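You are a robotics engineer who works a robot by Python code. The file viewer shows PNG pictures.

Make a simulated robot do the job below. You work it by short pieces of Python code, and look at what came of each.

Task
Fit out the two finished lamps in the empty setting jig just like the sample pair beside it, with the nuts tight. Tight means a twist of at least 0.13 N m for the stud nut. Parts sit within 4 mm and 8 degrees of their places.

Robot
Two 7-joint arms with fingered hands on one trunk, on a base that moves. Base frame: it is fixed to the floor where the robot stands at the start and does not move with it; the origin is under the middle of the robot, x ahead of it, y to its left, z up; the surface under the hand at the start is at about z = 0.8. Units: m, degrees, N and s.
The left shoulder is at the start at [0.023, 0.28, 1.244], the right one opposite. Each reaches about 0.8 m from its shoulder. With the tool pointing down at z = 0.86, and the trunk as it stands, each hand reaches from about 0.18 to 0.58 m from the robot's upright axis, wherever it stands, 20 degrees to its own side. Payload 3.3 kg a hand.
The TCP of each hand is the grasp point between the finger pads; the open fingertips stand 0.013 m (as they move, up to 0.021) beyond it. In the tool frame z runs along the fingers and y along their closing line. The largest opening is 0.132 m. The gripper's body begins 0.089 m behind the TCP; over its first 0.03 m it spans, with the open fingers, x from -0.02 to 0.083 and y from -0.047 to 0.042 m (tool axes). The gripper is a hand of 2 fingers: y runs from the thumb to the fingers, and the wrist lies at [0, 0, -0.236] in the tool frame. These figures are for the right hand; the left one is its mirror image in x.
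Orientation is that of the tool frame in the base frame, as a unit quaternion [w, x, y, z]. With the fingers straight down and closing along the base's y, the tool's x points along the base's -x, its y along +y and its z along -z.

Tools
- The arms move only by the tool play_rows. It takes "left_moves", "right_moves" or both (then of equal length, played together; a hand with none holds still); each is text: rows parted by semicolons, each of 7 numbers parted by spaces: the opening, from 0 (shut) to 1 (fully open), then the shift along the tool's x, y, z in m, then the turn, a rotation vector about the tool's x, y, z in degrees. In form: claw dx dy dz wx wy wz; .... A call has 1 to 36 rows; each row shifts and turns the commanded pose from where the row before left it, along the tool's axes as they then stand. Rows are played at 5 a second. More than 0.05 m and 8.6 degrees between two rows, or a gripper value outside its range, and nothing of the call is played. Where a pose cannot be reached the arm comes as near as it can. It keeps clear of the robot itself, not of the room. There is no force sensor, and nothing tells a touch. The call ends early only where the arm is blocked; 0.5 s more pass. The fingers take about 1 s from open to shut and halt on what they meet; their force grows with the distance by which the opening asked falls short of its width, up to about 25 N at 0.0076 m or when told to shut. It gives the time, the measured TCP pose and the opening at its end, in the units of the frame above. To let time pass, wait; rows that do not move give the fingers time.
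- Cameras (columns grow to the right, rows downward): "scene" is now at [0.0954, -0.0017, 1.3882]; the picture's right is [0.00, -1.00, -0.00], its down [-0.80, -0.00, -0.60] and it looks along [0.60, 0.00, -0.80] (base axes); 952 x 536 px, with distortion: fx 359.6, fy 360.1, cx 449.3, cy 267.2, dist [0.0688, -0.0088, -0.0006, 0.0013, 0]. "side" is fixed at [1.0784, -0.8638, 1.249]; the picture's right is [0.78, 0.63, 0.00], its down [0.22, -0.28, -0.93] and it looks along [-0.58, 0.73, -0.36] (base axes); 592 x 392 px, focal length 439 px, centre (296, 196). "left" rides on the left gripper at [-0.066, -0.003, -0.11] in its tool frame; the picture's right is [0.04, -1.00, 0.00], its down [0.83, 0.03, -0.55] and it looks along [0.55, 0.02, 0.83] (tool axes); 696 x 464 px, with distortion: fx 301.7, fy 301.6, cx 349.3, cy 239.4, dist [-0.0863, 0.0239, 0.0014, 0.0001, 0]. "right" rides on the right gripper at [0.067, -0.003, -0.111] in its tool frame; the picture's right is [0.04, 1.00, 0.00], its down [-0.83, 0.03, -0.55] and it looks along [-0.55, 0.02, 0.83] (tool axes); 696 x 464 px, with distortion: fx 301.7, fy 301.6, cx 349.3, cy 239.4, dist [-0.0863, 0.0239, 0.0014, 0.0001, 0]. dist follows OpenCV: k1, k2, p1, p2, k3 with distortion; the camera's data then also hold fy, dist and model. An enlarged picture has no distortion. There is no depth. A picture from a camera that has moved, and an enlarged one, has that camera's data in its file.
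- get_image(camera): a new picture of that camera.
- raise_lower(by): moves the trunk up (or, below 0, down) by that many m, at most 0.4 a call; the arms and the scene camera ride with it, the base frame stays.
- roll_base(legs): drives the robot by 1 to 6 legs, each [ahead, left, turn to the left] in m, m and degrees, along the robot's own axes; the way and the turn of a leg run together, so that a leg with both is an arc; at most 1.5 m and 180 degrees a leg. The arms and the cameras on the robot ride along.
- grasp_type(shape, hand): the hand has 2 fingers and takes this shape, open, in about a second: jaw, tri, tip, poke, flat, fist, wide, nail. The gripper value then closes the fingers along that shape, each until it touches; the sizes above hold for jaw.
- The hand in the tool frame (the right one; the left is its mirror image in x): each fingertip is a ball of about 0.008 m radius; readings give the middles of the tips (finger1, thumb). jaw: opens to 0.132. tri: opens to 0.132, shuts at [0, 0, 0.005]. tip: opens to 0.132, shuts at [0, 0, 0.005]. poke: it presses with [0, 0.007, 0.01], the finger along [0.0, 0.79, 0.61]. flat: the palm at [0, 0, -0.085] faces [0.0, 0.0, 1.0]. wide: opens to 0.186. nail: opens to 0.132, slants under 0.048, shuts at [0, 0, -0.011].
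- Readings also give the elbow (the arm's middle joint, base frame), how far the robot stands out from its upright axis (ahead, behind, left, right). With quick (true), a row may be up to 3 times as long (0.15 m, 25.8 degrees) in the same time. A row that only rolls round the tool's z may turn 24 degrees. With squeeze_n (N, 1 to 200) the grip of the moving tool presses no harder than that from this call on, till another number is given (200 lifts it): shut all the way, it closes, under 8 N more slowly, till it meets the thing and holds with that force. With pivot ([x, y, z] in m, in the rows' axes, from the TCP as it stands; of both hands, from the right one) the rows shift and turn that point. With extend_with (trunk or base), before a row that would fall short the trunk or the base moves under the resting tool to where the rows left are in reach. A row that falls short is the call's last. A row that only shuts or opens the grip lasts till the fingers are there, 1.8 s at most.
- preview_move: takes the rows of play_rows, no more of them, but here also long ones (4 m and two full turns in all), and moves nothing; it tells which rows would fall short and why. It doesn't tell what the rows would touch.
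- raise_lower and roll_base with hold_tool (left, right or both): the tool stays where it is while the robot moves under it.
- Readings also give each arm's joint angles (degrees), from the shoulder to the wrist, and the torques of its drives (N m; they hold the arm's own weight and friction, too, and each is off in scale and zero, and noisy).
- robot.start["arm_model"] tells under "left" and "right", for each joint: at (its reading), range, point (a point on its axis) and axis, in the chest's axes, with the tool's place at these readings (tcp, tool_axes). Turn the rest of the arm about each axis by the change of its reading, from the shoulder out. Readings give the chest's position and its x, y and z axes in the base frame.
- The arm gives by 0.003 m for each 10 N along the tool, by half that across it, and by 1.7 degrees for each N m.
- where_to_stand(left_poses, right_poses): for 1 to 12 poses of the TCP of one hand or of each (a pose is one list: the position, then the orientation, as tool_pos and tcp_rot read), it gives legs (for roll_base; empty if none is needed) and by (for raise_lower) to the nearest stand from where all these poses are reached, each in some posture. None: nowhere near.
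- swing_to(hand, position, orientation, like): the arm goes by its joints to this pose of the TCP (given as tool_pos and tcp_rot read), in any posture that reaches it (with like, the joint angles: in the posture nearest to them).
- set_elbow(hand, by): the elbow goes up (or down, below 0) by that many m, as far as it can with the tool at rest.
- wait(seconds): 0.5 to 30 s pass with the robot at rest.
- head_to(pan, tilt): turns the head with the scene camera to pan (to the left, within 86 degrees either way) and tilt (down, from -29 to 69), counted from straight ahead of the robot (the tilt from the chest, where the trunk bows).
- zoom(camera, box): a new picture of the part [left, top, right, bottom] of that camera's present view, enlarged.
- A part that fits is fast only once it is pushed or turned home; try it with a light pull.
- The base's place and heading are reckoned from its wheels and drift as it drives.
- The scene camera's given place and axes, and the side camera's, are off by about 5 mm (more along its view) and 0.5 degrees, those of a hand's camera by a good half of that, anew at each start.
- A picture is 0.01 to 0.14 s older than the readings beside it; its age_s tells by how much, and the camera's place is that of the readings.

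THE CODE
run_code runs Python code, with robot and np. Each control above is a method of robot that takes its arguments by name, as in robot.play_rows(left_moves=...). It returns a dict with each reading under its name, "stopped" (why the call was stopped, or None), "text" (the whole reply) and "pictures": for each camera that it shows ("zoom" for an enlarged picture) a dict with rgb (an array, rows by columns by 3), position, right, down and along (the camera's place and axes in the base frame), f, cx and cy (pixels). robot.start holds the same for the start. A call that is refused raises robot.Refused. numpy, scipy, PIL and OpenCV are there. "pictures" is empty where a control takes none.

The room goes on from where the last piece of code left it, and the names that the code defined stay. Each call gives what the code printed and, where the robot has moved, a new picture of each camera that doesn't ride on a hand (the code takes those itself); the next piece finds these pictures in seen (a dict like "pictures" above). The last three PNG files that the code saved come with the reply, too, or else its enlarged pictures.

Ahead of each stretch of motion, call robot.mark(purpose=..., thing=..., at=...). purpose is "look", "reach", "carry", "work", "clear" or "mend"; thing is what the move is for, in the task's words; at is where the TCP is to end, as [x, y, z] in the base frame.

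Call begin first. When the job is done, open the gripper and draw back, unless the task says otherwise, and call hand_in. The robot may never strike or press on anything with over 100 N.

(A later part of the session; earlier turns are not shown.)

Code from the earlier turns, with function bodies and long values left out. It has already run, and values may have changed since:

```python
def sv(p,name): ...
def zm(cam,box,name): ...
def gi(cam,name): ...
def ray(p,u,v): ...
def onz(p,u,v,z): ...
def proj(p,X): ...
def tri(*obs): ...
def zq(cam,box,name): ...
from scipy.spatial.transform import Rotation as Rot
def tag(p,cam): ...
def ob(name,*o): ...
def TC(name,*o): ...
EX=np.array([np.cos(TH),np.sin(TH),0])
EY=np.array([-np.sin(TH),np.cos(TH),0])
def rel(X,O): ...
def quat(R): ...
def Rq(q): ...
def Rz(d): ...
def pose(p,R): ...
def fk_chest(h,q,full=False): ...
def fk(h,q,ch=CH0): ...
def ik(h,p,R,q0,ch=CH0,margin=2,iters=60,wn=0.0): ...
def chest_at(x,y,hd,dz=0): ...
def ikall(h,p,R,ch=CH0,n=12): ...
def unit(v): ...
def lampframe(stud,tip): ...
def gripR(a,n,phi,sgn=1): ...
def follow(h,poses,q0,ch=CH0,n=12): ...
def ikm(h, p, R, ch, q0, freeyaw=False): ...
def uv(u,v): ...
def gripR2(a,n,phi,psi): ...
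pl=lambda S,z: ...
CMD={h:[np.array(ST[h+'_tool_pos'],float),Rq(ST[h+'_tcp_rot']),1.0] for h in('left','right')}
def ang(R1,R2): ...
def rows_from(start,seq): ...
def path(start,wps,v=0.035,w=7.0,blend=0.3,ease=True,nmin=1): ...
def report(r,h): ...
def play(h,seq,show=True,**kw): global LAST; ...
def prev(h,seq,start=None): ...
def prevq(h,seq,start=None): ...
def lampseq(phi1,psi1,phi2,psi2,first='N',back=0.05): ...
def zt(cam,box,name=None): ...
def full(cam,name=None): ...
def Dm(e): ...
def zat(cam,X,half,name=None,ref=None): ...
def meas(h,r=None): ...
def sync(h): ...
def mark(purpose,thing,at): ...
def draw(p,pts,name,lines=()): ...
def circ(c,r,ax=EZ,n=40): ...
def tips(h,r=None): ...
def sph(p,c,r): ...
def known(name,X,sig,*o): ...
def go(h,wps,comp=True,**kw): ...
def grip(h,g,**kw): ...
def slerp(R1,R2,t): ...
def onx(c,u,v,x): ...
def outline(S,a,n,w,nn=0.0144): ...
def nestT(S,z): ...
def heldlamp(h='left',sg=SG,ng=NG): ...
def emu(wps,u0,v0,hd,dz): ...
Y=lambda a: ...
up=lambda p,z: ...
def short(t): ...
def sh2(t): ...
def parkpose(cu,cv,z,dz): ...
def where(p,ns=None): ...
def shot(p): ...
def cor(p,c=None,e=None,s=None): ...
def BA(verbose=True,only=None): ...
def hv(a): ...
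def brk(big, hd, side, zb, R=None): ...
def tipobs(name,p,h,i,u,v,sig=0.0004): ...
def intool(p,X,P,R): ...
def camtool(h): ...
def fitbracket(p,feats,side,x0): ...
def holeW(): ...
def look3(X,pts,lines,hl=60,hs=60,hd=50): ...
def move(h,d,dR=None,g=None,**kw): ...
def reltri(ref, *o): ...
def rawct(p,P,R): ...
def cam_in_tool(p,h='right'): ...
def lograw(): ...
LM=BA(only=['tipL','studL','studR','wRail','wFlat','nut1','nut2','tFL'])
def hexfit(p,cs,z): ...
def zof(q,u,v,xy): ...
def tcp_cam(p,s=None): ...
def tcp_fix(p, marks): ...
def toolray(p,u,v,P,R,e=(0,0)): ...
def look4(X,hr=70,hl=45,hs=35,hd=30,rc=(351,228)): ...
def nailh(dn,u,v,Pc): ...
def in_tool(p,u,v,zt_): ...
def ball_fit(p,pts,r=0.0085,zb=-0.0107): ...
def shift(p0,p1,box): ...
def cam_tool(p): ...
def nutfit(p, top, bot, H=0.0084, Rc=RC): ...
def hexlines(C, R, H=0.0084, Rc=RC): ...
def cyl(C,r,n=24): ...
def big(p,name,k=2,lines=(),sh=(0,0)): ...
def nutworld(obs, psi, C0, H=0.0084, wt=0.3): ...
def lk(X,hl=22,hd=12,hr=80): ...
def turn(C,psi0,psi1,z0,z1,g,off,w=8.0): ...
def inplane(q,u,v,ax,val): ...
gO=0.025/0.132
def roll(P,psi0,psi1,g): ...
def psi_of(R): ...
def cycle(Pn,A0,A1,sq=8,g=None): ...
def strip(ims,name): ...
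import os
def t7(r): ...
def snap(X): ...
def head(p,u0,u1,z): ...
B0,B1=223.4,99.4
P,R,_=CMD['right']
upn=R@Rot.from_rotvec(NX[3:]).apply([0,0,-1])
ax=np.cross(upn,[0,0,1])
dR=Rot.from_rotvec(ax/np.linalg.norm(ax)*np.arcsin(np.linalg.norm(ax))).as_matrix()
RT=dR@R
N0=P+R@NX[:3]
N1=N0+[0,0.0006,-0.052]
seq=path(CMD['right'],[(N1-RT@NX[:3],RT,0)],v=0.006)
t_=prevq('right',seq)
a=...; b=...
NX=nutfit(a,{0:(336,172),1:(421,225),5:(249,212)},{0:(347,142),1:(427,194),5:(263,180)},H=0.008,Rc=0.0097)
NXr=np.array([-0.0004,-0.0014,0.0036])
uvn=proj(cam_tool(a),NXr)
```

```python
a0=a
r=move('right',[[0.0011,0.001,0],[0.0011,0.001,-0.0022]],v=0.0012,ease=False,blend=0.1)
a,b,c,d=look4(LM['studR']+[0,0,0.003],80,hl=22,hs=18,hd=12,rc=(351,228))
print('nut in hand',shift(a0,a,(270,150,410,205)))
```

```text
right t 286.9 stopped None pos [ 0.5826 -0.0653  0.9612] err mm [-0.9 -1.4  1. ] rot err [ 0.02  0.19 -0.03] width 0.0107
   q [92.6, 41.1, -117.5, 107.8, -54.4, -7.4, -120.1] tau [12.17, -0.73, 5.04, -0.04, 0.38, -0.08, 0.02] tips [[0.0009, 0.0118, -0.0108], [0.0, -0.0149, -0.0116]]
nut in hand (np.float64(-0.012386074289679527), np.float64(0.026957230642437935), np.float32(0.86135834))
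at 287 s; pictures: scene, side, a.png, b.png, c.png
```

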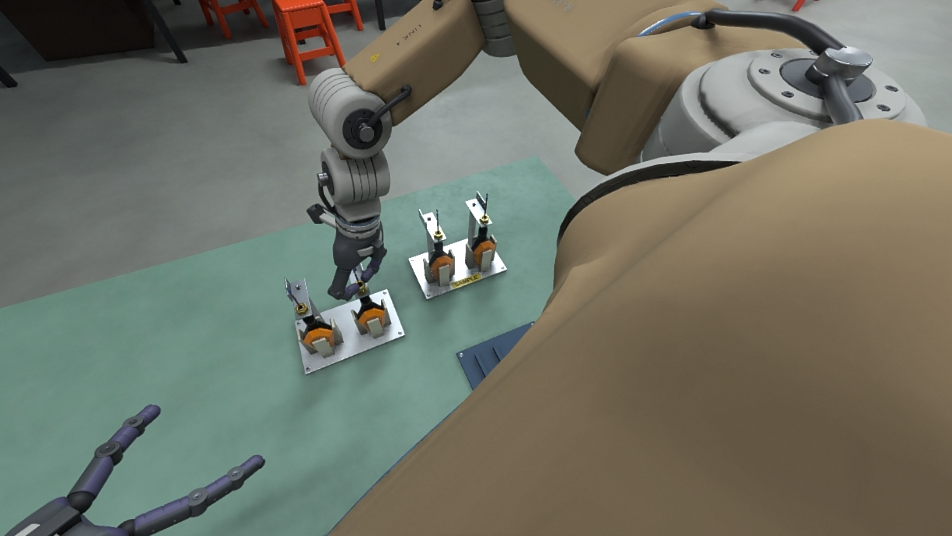

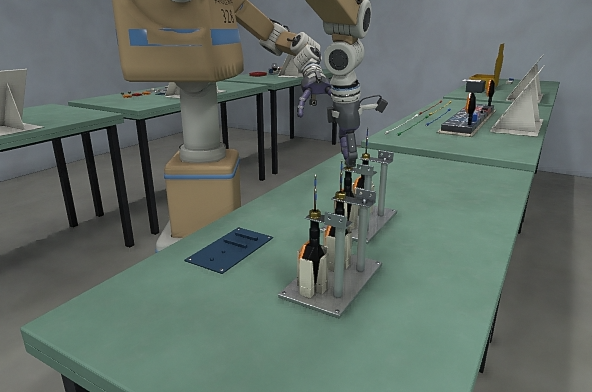

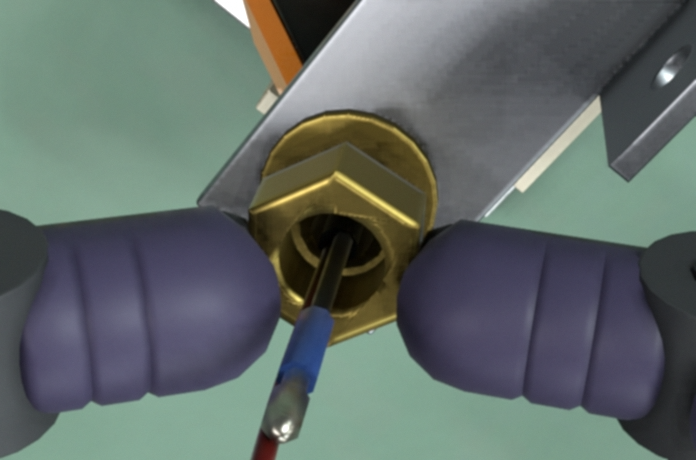

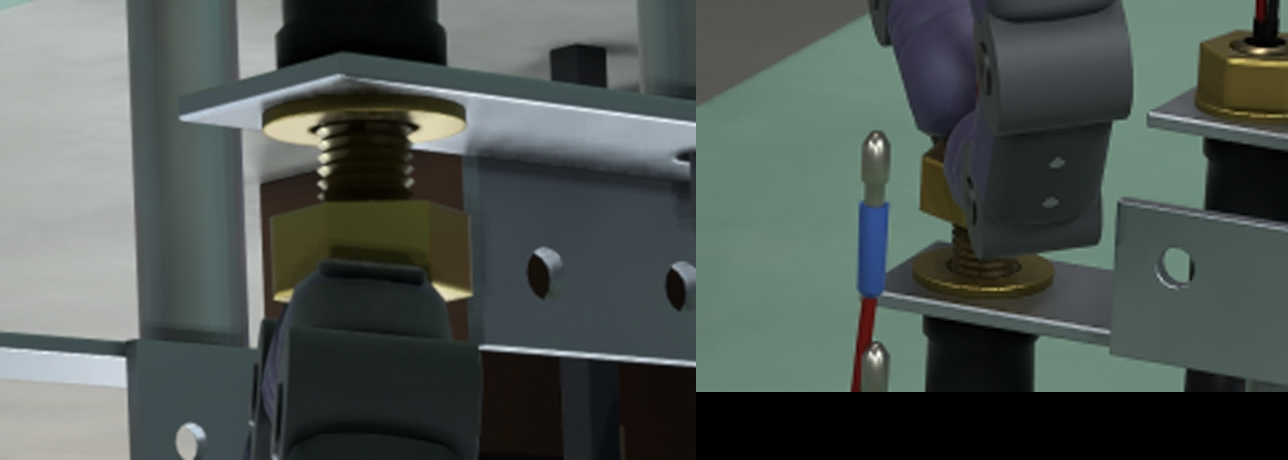

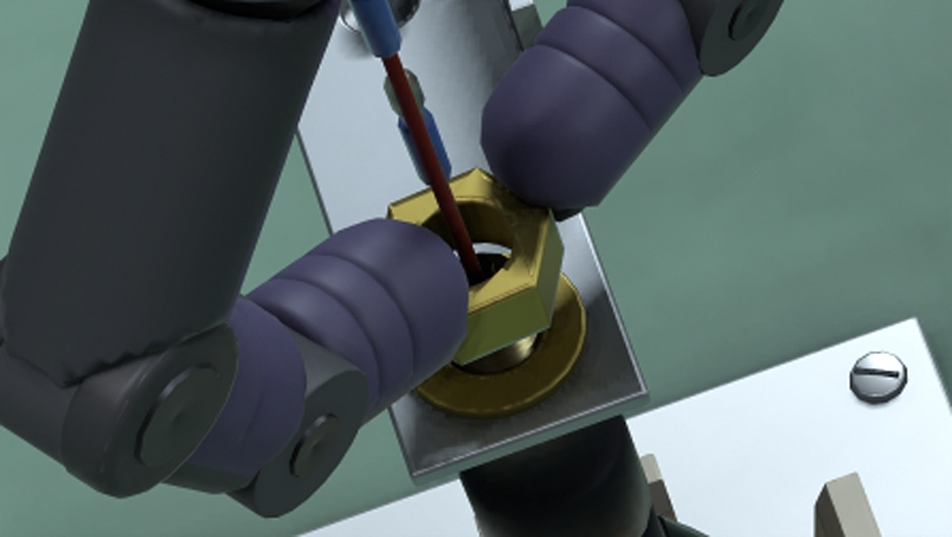

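```python
a0=a
r=move('right',[[-0.0002,-0.0002,-0.0036]],v=0.0012,ease=False)
a,b,c,d=look4(LM['studR']+[0,0,0.003],80,hl=22,hs=18,hd=12,rc=(351,228))
print('nut in hand',shift(a0,a,(270,150,410,205)))
```

```text
right t 288.0 stopped None pos [ 0.584  -0.0652  0.9582] err mm [ 0.7 -1.2  1.6] rot err [ 0.02  0.19 -0.03] width 0.0107
   q [92.1, 41.0, -117.6, 107.5, -54.0, -7.8, -120.4] tau [10.67, -0.85, 4.28, -0.15, 0.27, -0.02, 0.01] tips [[0.0009, 0.0118, -0.0108], [0.0, -0.0149, -0.0116]]
nut in hand (np.float64(-0.511890321969986), np.float64(0.11054956912994385), np.float32(0.97786725))
at 288 s; pictures: scene, side, a.png, b.png, c.png
```

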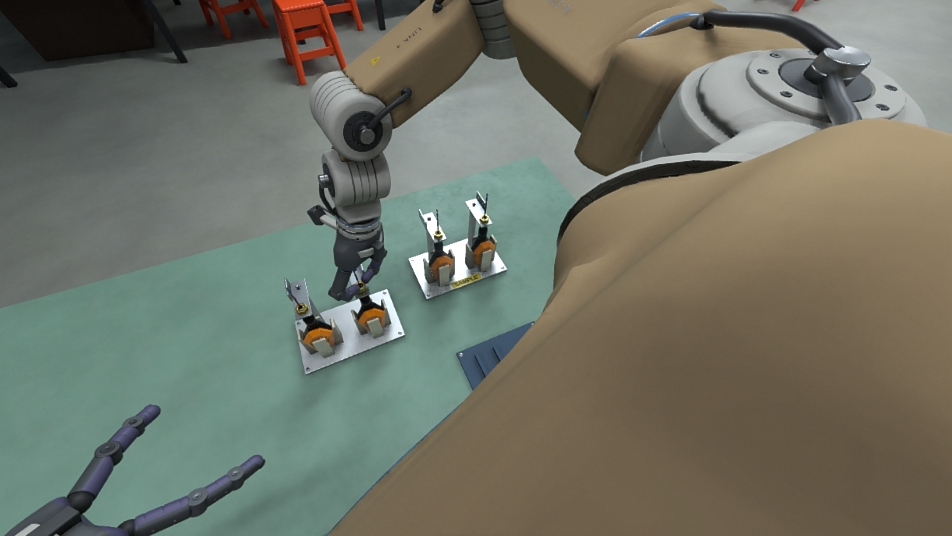

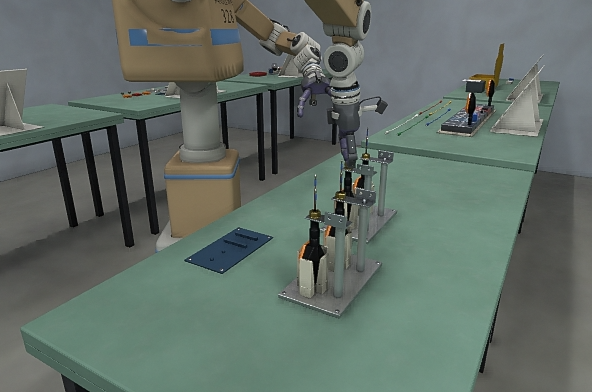

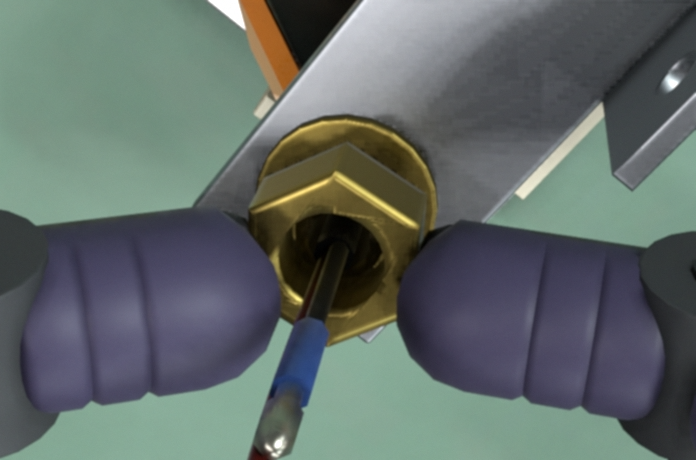

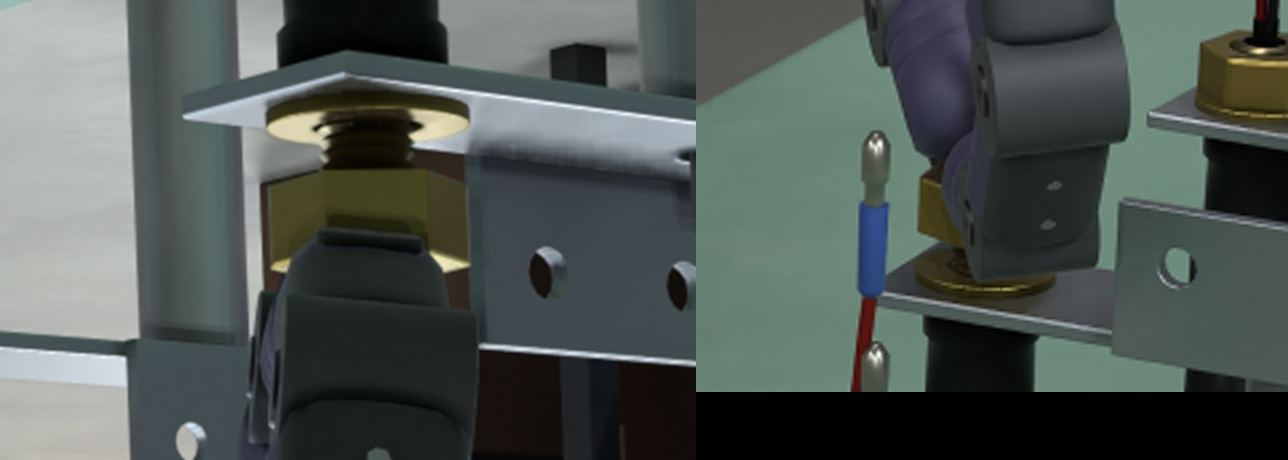

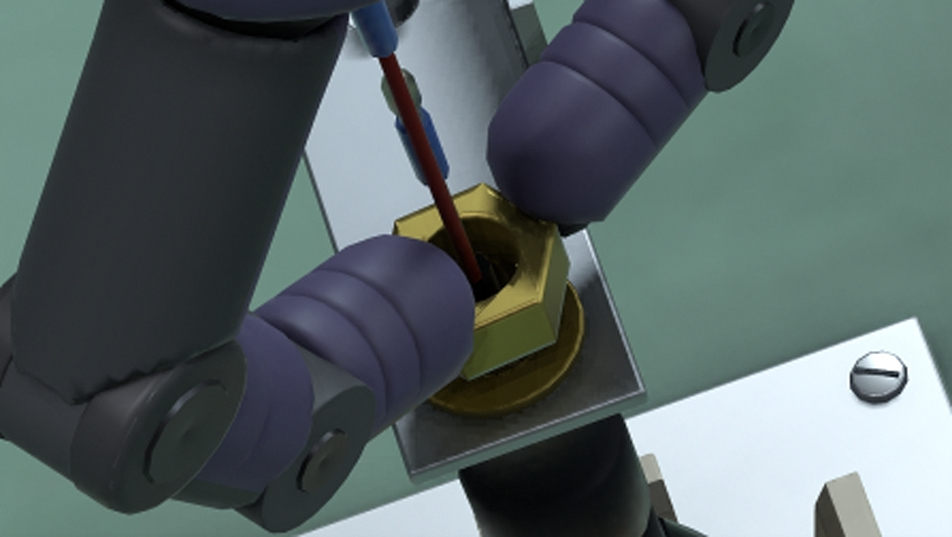

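```python
P,R,_=CMD['right']; N=P+R@NXr; print(N)
PR=np.array([N[0]+0.0003,N[1]-0.0003,0.9495])
mark('work','nut',PR)
seq=[(P.copy(),R,gO)]+path((P,R,gO),[(PR,Y(B0),gO)],v=0.003,w=3.5)
r=play('right',seq,squeeze_n=8)
XR=LM['studR']+[0,0,0.001]
a,bz,dz=lk(XR); sc=zat('scene',LM['studR']+EX*0.012-EY*0.008,22,'c')
```

```text
[ 0.582  -0.0627  0.9532]
right t 290.3 stopped None pos [ 0.5819 -0.0648  0.9505] err mm [-0.4 -1.8  1. ] rot err [0.06 0.16 0.15] width 0.0251
   q [92.3, 29.7, -118.4, 98.9, -62.6, -2.2, -115.7] tau [13.82, -0.59, 4.79, -0.19, -0.01, -0.01, 0.07] tips [[-0.0005, 0.0214, -0.0101], [-0.0001, -0.021, -0.0116]]
at 290 s; pictures: scene, side, b.png, a.png, c.png
```

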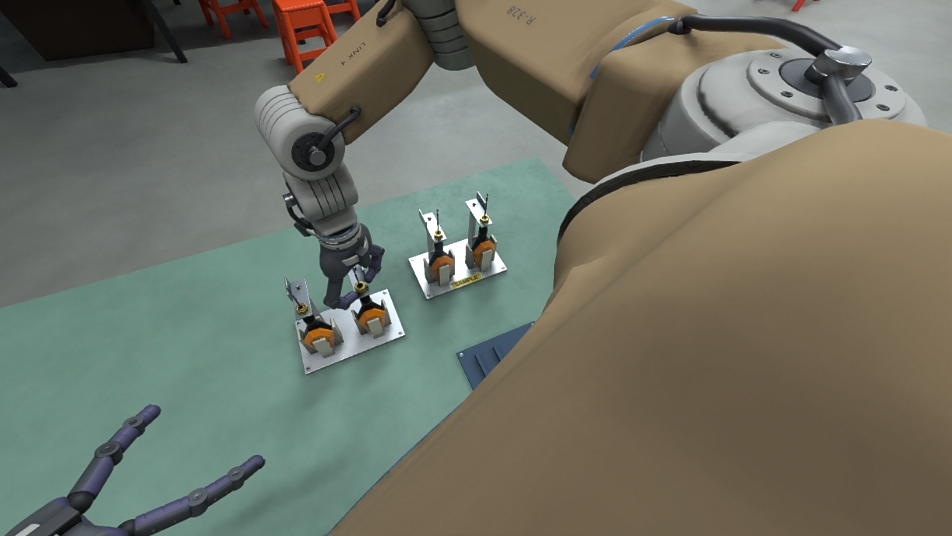

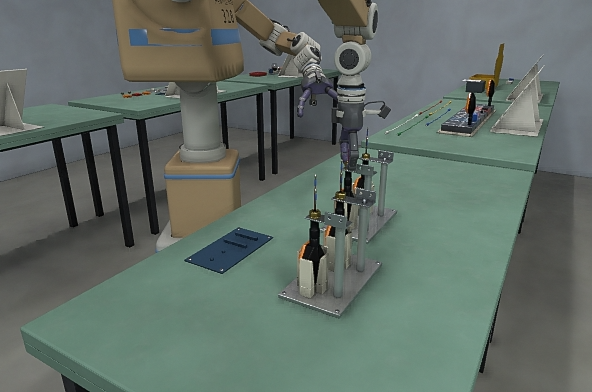

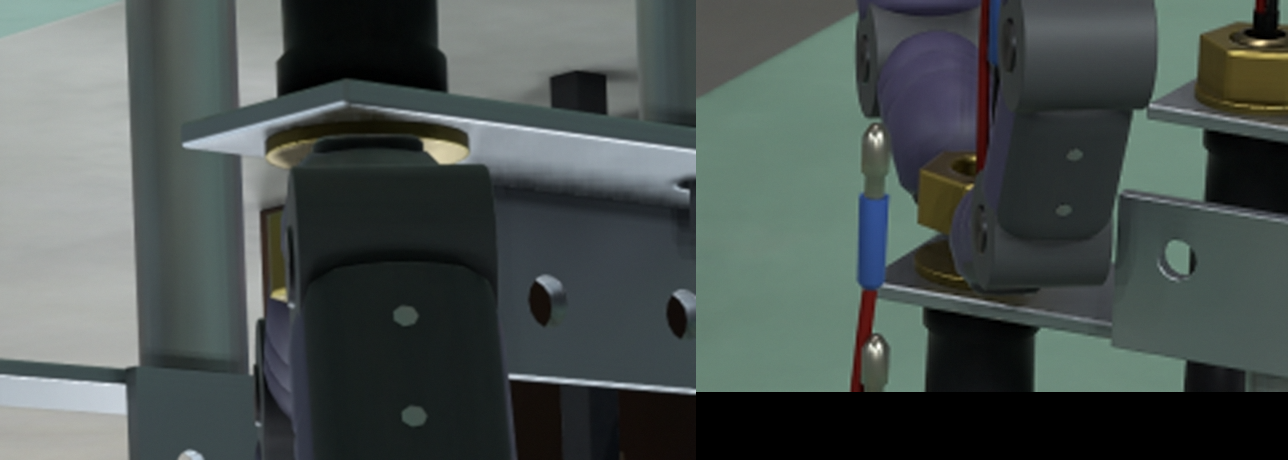

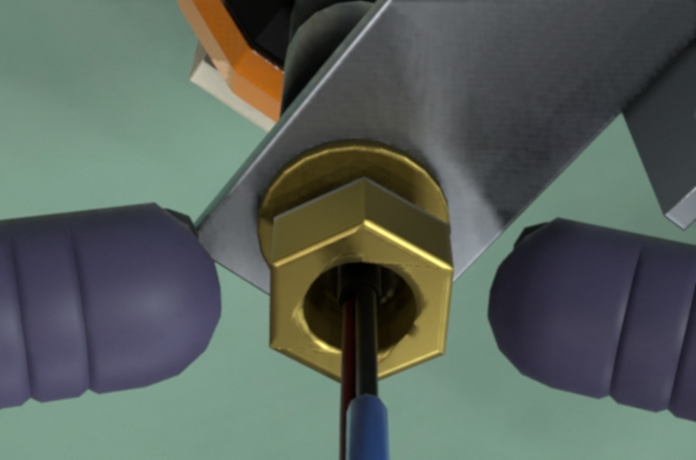

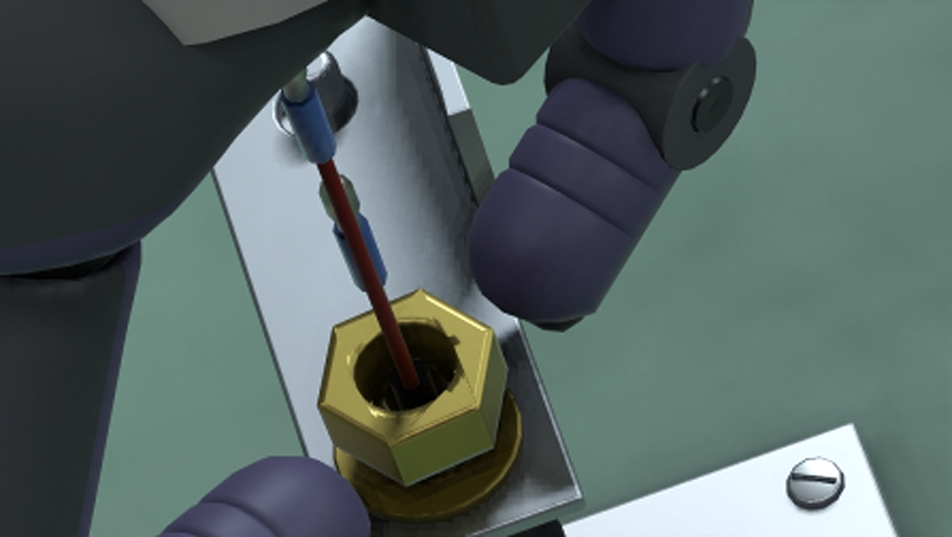

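```python
x=nutfit(a,{0:(365,222),1:(452,267),2:(445,353),4:(271,344),5:(271,264)},{0:(365,178),1:(448,222),5:(276,219)},H=0.008,Rc=0.0097)
print(CMD['right'][1]@x[:3]*1000)
Pc,Rc_=tcp_cam(a,np.zeros(6))
for uv_ in [(683,229),(668,217)]:
    Y_=onz(cor(a,s=np.zeros(6)),*uv_,0.966); print(Rc_.T@(Y_-Pc)*1000)
print(prevq('right',roll(PR,B0,B1,0)))
```

```text
nut bottom centre mm [-0.0519  0.2856 -3.0456] rot [-0.6722  0.7776 -0.4664] res [-0.8 -0.5  0.5  1.8 -0.3 -1.5  0.7  2.1  0.7 -1.  -0.9 -0.7 -0.2  1.1  0.3 -1.4]
[ 0.1586 -0.2431  3.0456]
[ 12.1728  27.8669 -15.0417]
[ 13.3382  26.3383 -15.0411]
every row is in reach
at 290 s; pictures: scene, side
```

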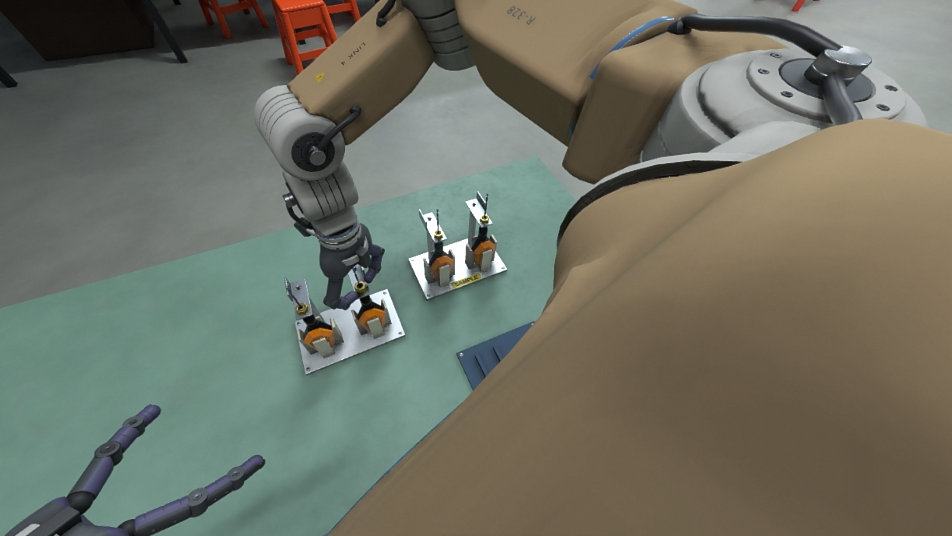

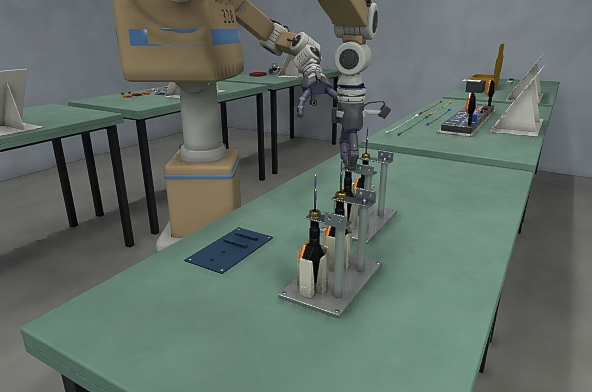

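```python
B1=99.0
seq=[(PR.copy(),Y(B0),0)]+roll(PR,B0,B1,0)
r=play('right',seq,squeeze_n=8)
a,bz,dz=lk(XR); sc=zat('scene',LM['studR']+EX*0.02-EY*0.005,26,'c')
```

```text
right t 293.2 stopped None pos [ 0.5824 -0.0644  0.9501] err mm [ 0.1 -1.4  0.6] rot err [-0.09  0.08  0.01] width 0.0125
   q [83.9, 32.3, -104.6, 96.8, -72.6, -7.4, 4.6] tau [12.76, -0.37, 5.02, 0.09, -0.1, 0.13, 0.08] tips [[-0.0003, 0.0138, -0.011], [0.0, -0.0148, -0.0122]]
at 293 s; pictures: scene, side, b.png, a.png, c.png
```

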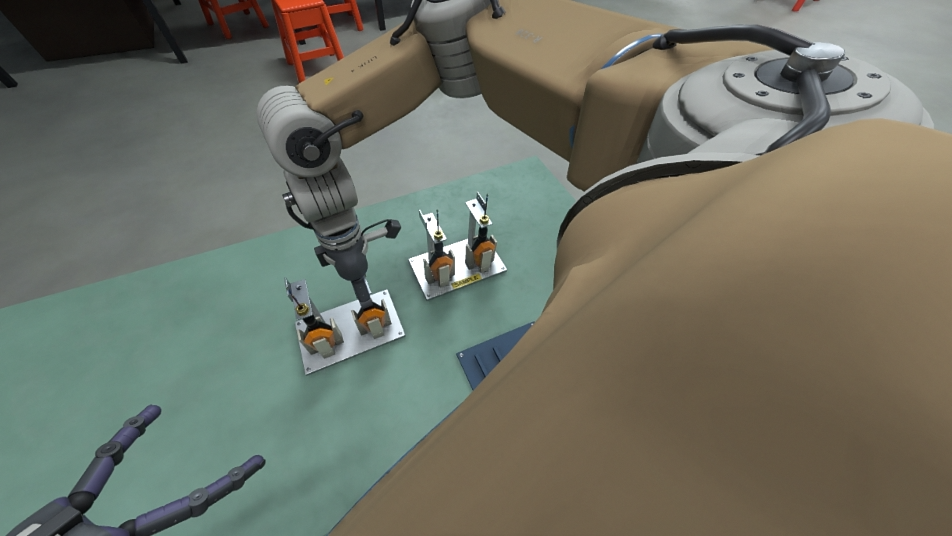

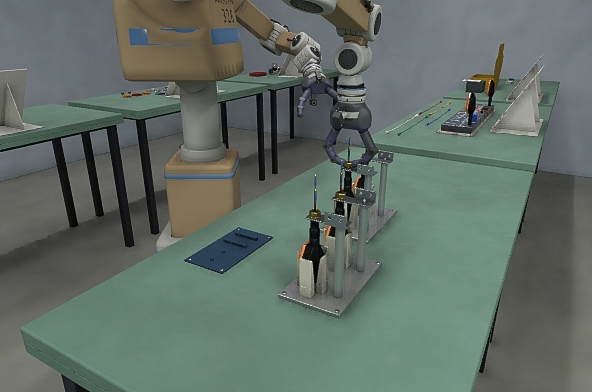

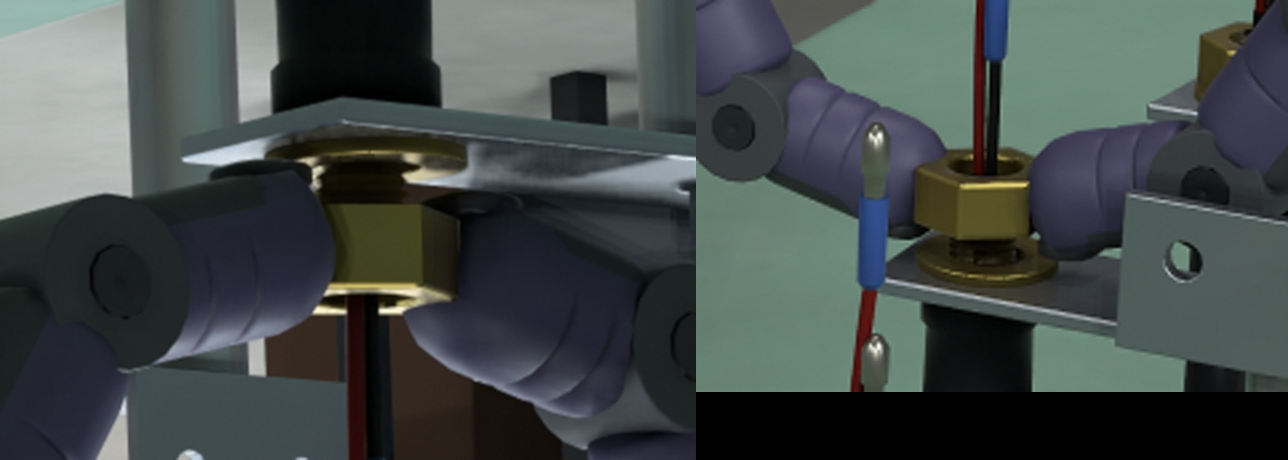

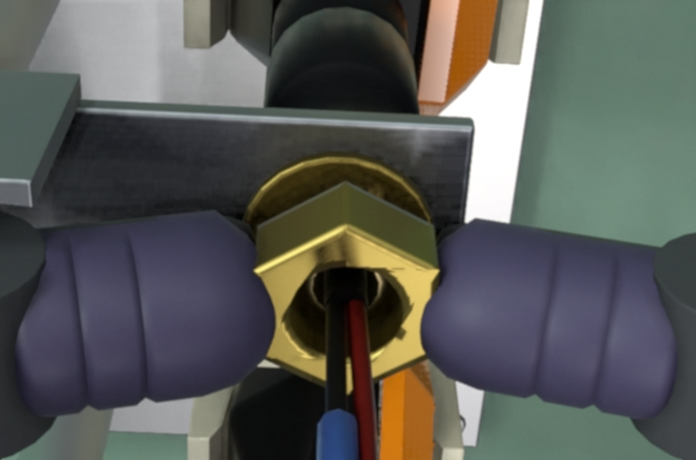

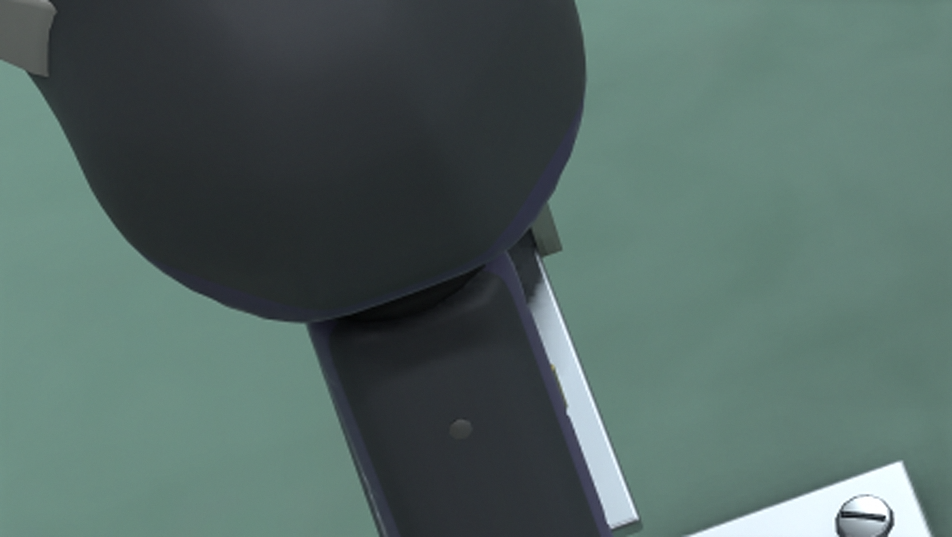

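```python
Pc,Rc_=tcp_cam(a,np.zeros(6))
for uv_ in [(31,205),(29,181)]:
    Y_=onz(cor(a,s=np.zeros(6)),*uv_,0.967); print(Rc_.T@(Y_-Pc)*1000)
def back(P,psi0,psi1,g):
    D=psi1-psi0; n=int(np.ceil(abs(D)/23.5+0.72))+1; w=np.ones(n); w[0]=0.75; w[-2]=0.45; w[-1]=0.1
    s=np.cumsum(w)/w.sum(); return [(P.copy(),Y(psi0+D*t),g) for t in s]
def cycle(Pn,A0,A1,sq=8,g=None):
    g=g or gO
    P,R,_=CMD['right']; ps=psi_of(R); ps=ps+360*round((A1-ps)/360)
    seq=[(P.copy(),R,g)]
    if np.linalg.norm(Pn-P)>1e-6: seq+=[(Pn.copy(),R,g)]
    seq+=back(Pn,ps,A0,g)+[(Pn.copy(),Y(A0),0)]+roll(Pn,A0,A1,0)
    return play('right',seq,squeeze_n=sq)
B0=221.8
rowsI=[]
for i in range(5):
    r=cycle(PR,B0,B1); a,bz,dz=snap(XR)
    if r['stopped'] or abs(t7(r))>0.17: break
for f in('a.png','b.png'): os.remove(f)
strip(rowsI[-3:],'s.png')
```

```text
[ 13.3483 -28.5579 -16.5679]
[ 15.6877 -28.5053 -16.562 ]
right t 298.3 stopped None pos [ 0.5816 -0.0644  0.95  ] err mm [-0.7 -1.4  0.5] rot err [-0.09  0.08 -0.08] width 0.0134
   q [85.0, 32.2, -106.1, 97.2, -71.8, -6.7, 5.2] tau [12.78, -0.49, 4.8, 0.02, 0.14, 0.05, 0.03] tips [[-0.0003, 0.0138, -0.011], [-0.0006, -0.016, -0.0113]]
right t 303.8 stopped None pos [ 0.582  -0.0643  0.9504] err mm [-0.3 -1.3  0.9] rot err [-0.09  0.08 -0.08] width 0.0133
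   q [82.6, 32.3, -103.7, 96.0, -72.9, -8.3, 3.9] tau [13.98, 0.33, 5.2, 0.67, 0.01, 0.05, 0.03] tips [[0.0007, 0.0128, -0.0107], [0.0003, -0.0147, -0.0124]]
right t 309.0 stopped None pos [ 0.5821 -0.0641  0.9503] err mm [-0.2 -1.1  0.8] rot err [ 0.16  0.02 -0.24] width 0.0122
   q [82.5, 32.5, -102.7, 96.3, -73.8, -8.4, 4.2] tau [12.76, 0.17, 5.45, 0.59, 0.22, 0.06, 0.07] tips [[0.0007, 0.0128, -0.0107], [0.0003, -0.0147, -0.0124]]
right t 314.2 stopped None pos [ 0.582  -0.0646  0.95  ] err mm [-0.3 -1.6  0.5] rot err [ 0.07  0.1  -0.08] width 0.0138
   q [83.8, 32.3, -105.6, 96.5, -71.4, -7.6, 4.3] tau [14.02, -0.48, 5.43, 0.73, -0.1, 0.21, 0.07] tips [[0.0007, 0.0128, -0.0107], [0.0003, -0.0147, -0.0124]]
right t 319.5 stopped None pos [ 0.5821 -0.0645  0.9502] err mm [-0.2 -1.5  0.7] rot err [ 0.07  0.1  -0.24] width 0.0122
   q [82.9, 32.3, -104.1, 96.1, -72.6, -8.1, 4.1] tau [13.06, -0.04, 4.76, 0.39, -0.11, -0.06, 0.08] tips [[-0.0006, 0.0137, -0.0115], [0.0003, -0.0147, -0.0124]]
at 319 s; pictures: scene, side, s.png
```

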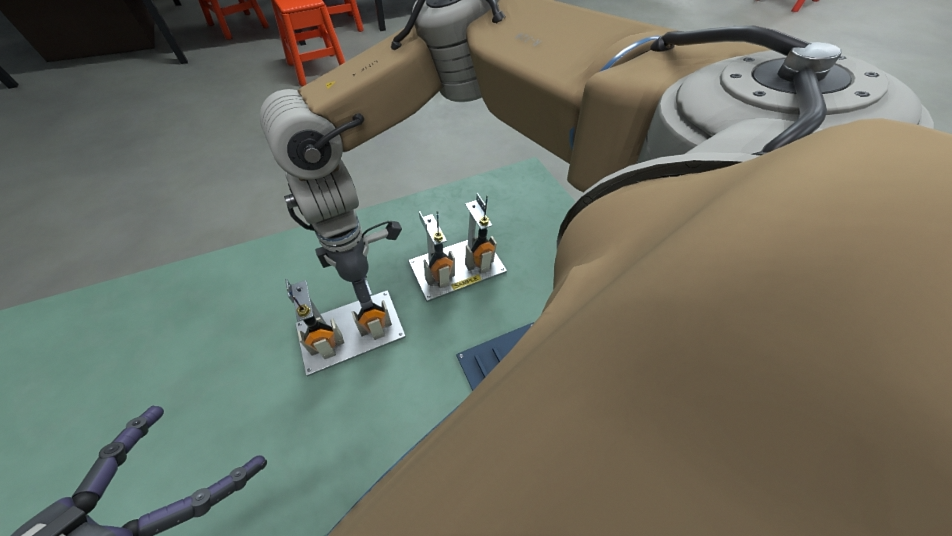

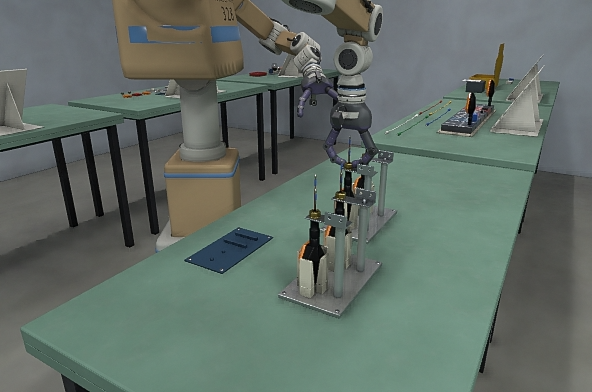

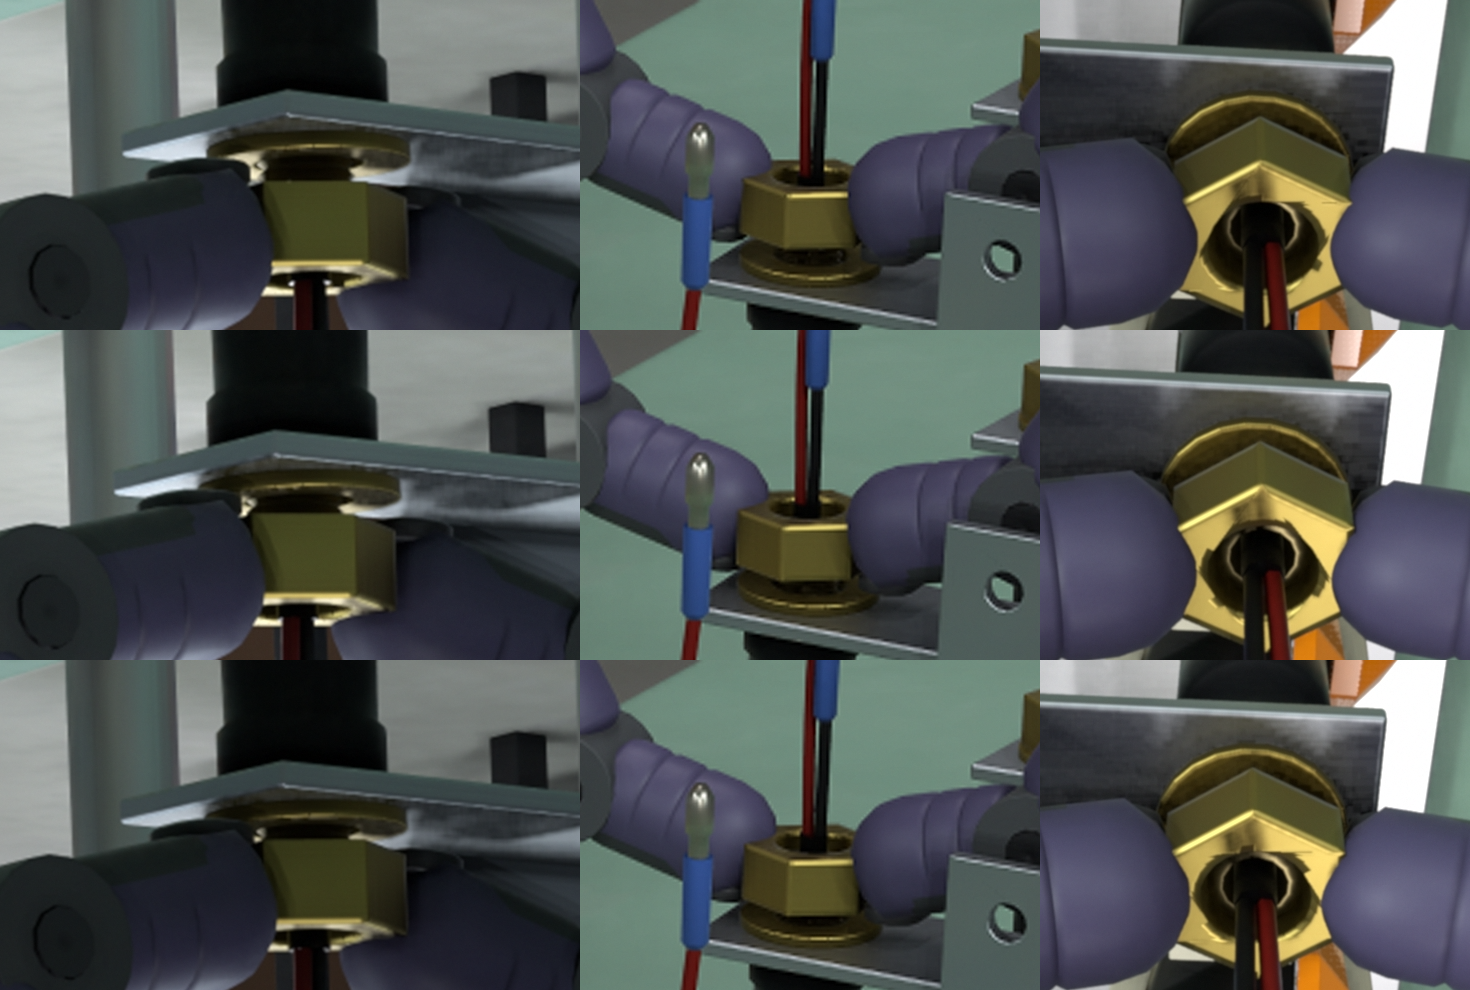

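```python
PR=PR+[0,0,-0.0014]
rowsI=[]
for i in range(4):
    r=cycle(PR,B0,B1); a,bz,dz=snap(XR)
    if r['stopped'] or abs(t7(r))>0.15: break
for f in('a.png','b.png'): os.remove(f)
strip(rowsI[-3:],'s.png')
```

```text
right t 324.9 stopped None pos [ 0.5812 -0.0656  0.9486] err mm [-1.1 -2.6  0.5] rot err [-0.02  0.17 -0.15] width 0.0134
   q [80.9, 32.2, -102.8, 94.9, -72.8, -9.3, 2.9] tau [13.97, -0.24, 4.9, 0.29, 0.0, 0.16, 0.03] tips [[-0.0006, 0.0137, -0.0115], [0.0009, -0.0157, -0.0117]]
right t 330.2 stopped None pos [ 0.582  -0.0653  0.9486] err mm [-0.3 -2.3  0.5] rot err [-0.    0.01 -0.08] width 0.0122
   q [78.7, 32.2, -100.4, 93.7, -74.0, -10.9, 1.5] tau [12.82, -0.12, 4.83, 0.34, 0.0, 0.05, 0.08] tips [[-0.0006, 0.0137, -0.0115], [-0.0003, -0.0148, -0.0117]]
right t 335.5 stopped None pos [ 0.5825 -0.0644  0.9486] err mm [ 0.2 -1.4  0.5] rot err [0.07 0.1  0.17] width 0.0123
   q [80.0, 32.1, -102.6, 94.1, -72.4, -9.9, 1.8] tau [12.76, 0.25, 5.53, 0.44, -0.07, -0.11, 0.05] tips [[-0.0006, 0.0137, -0.0115], [0.0003, -0.0157, -0.0116]]
right t 340.6 stopped None pos [ 0.5819 -0.0636  0.949 ] err mm [-0.5 -0.6  0.9] rot err [-0.    0.01 -0.15] width 0.013
   q [79.3, 32.4, -101.3, 94.0, -73.2, -10.4, 1.7] tau [13.32, 0.19, 5.55, 0.36, -0.06, 0.17, 0.07] tips [[0.0001, 0.0139, -0.0106], [0.0007, -0.0148, -0.0119]]
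at 341 s; pictures: scene, side, s.png
```

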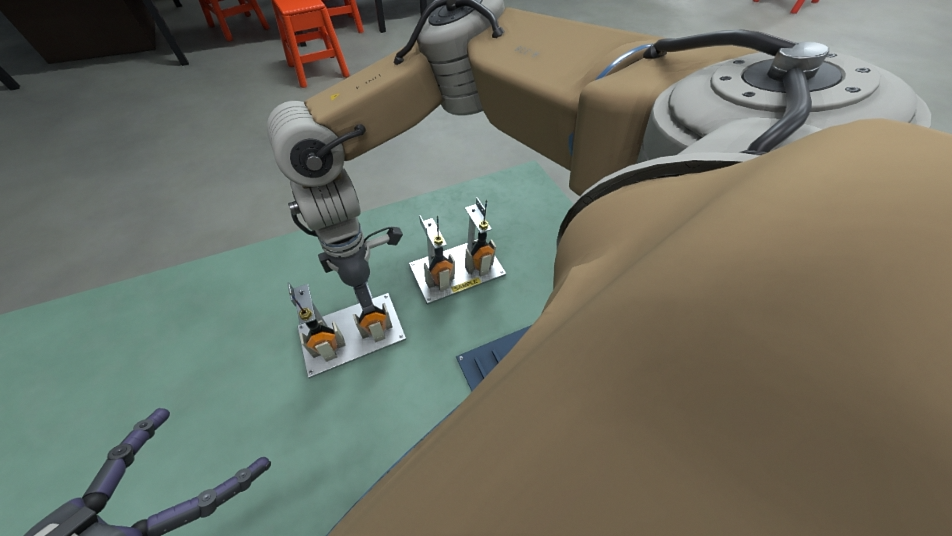

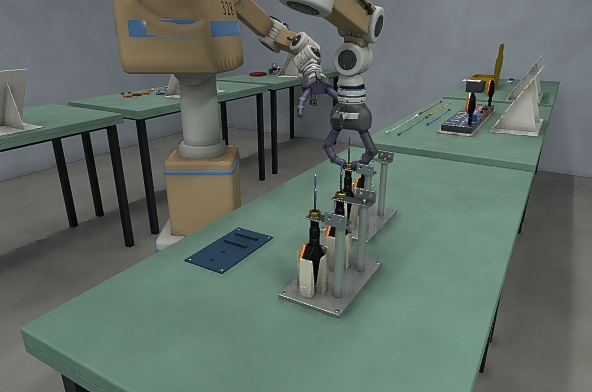

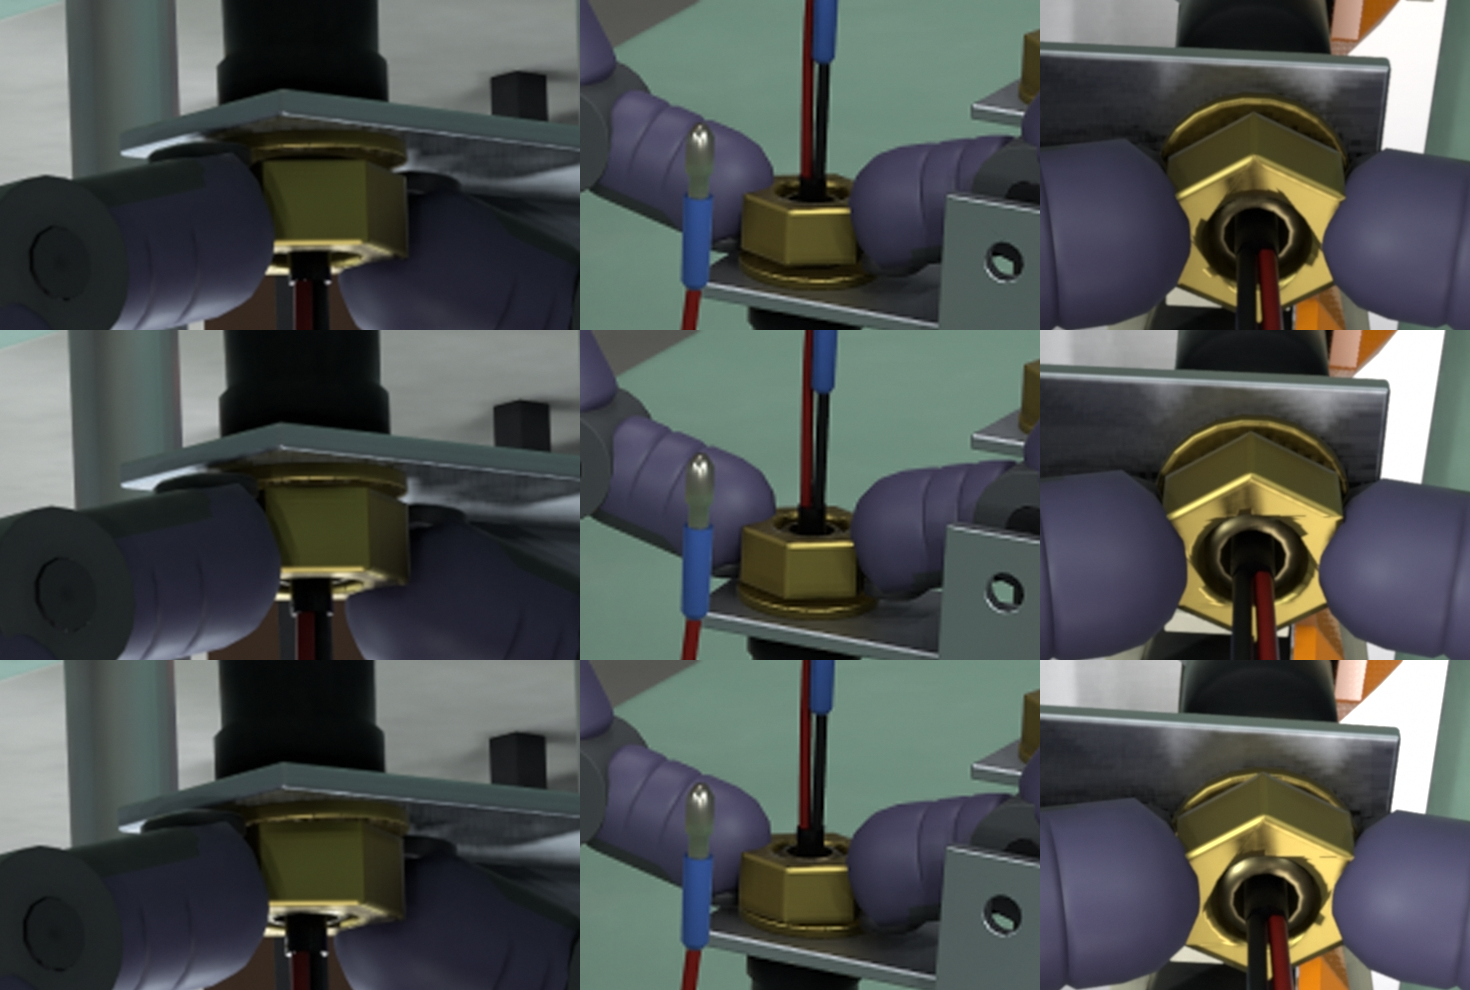

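```python
rowsI=[]
r=cycle(PR,B0,B1); a,bz,dz=snap(XR)
PR=PR+[0,0,-0.0004]
P,R,_=CMD['right']
r=play('right',[(P.copy(),R,gO),(PR.copy(),R,gO)]+back(PR,B1,B0,gO)); a,bz,dz=snap(XR)
for f in('a.png','b.png'): os.remove(f)
strip(rowsI[-3:],'s.png'); sv(a,'a.png')
```

```text
right t 345.8 stopped None pos [ 0.5814 -0.0632  0.949 ] err mm [-1.  -0.2  0.9] rot err [-0.02  0.17 -0.08] width 0.0128
   q [78.9, 32.2, -100.5, 93.6, -74.0, -10.5, 1.5] tau [12.13, 0.08, 4.85, 0.52, -0.05, 0.13, 0.07] tips [[0.0001, 0.0139, -0.0106], [-0.0005, -0.0141, -0.0117]]
right t 348.6 stopped None pos [ 0.5827 -0.0624  0.9483] err mm [0.3 0.6 0.6] rot err [-0.04  0.12  0.15] width 0.0248
   q [90.0, 28.6, -119.7, 96.1, -60.4, -3.2, -115.9] tau [13.57, -0.66, 4.63, -0.49, -0.05, 0.08, 0.05] tips [[-0.0003, 0.0209, -0.0108], [0.0009, -0.0212, -0.012]]
at 349 s; pictures: scene, side, s.png, a.png
```

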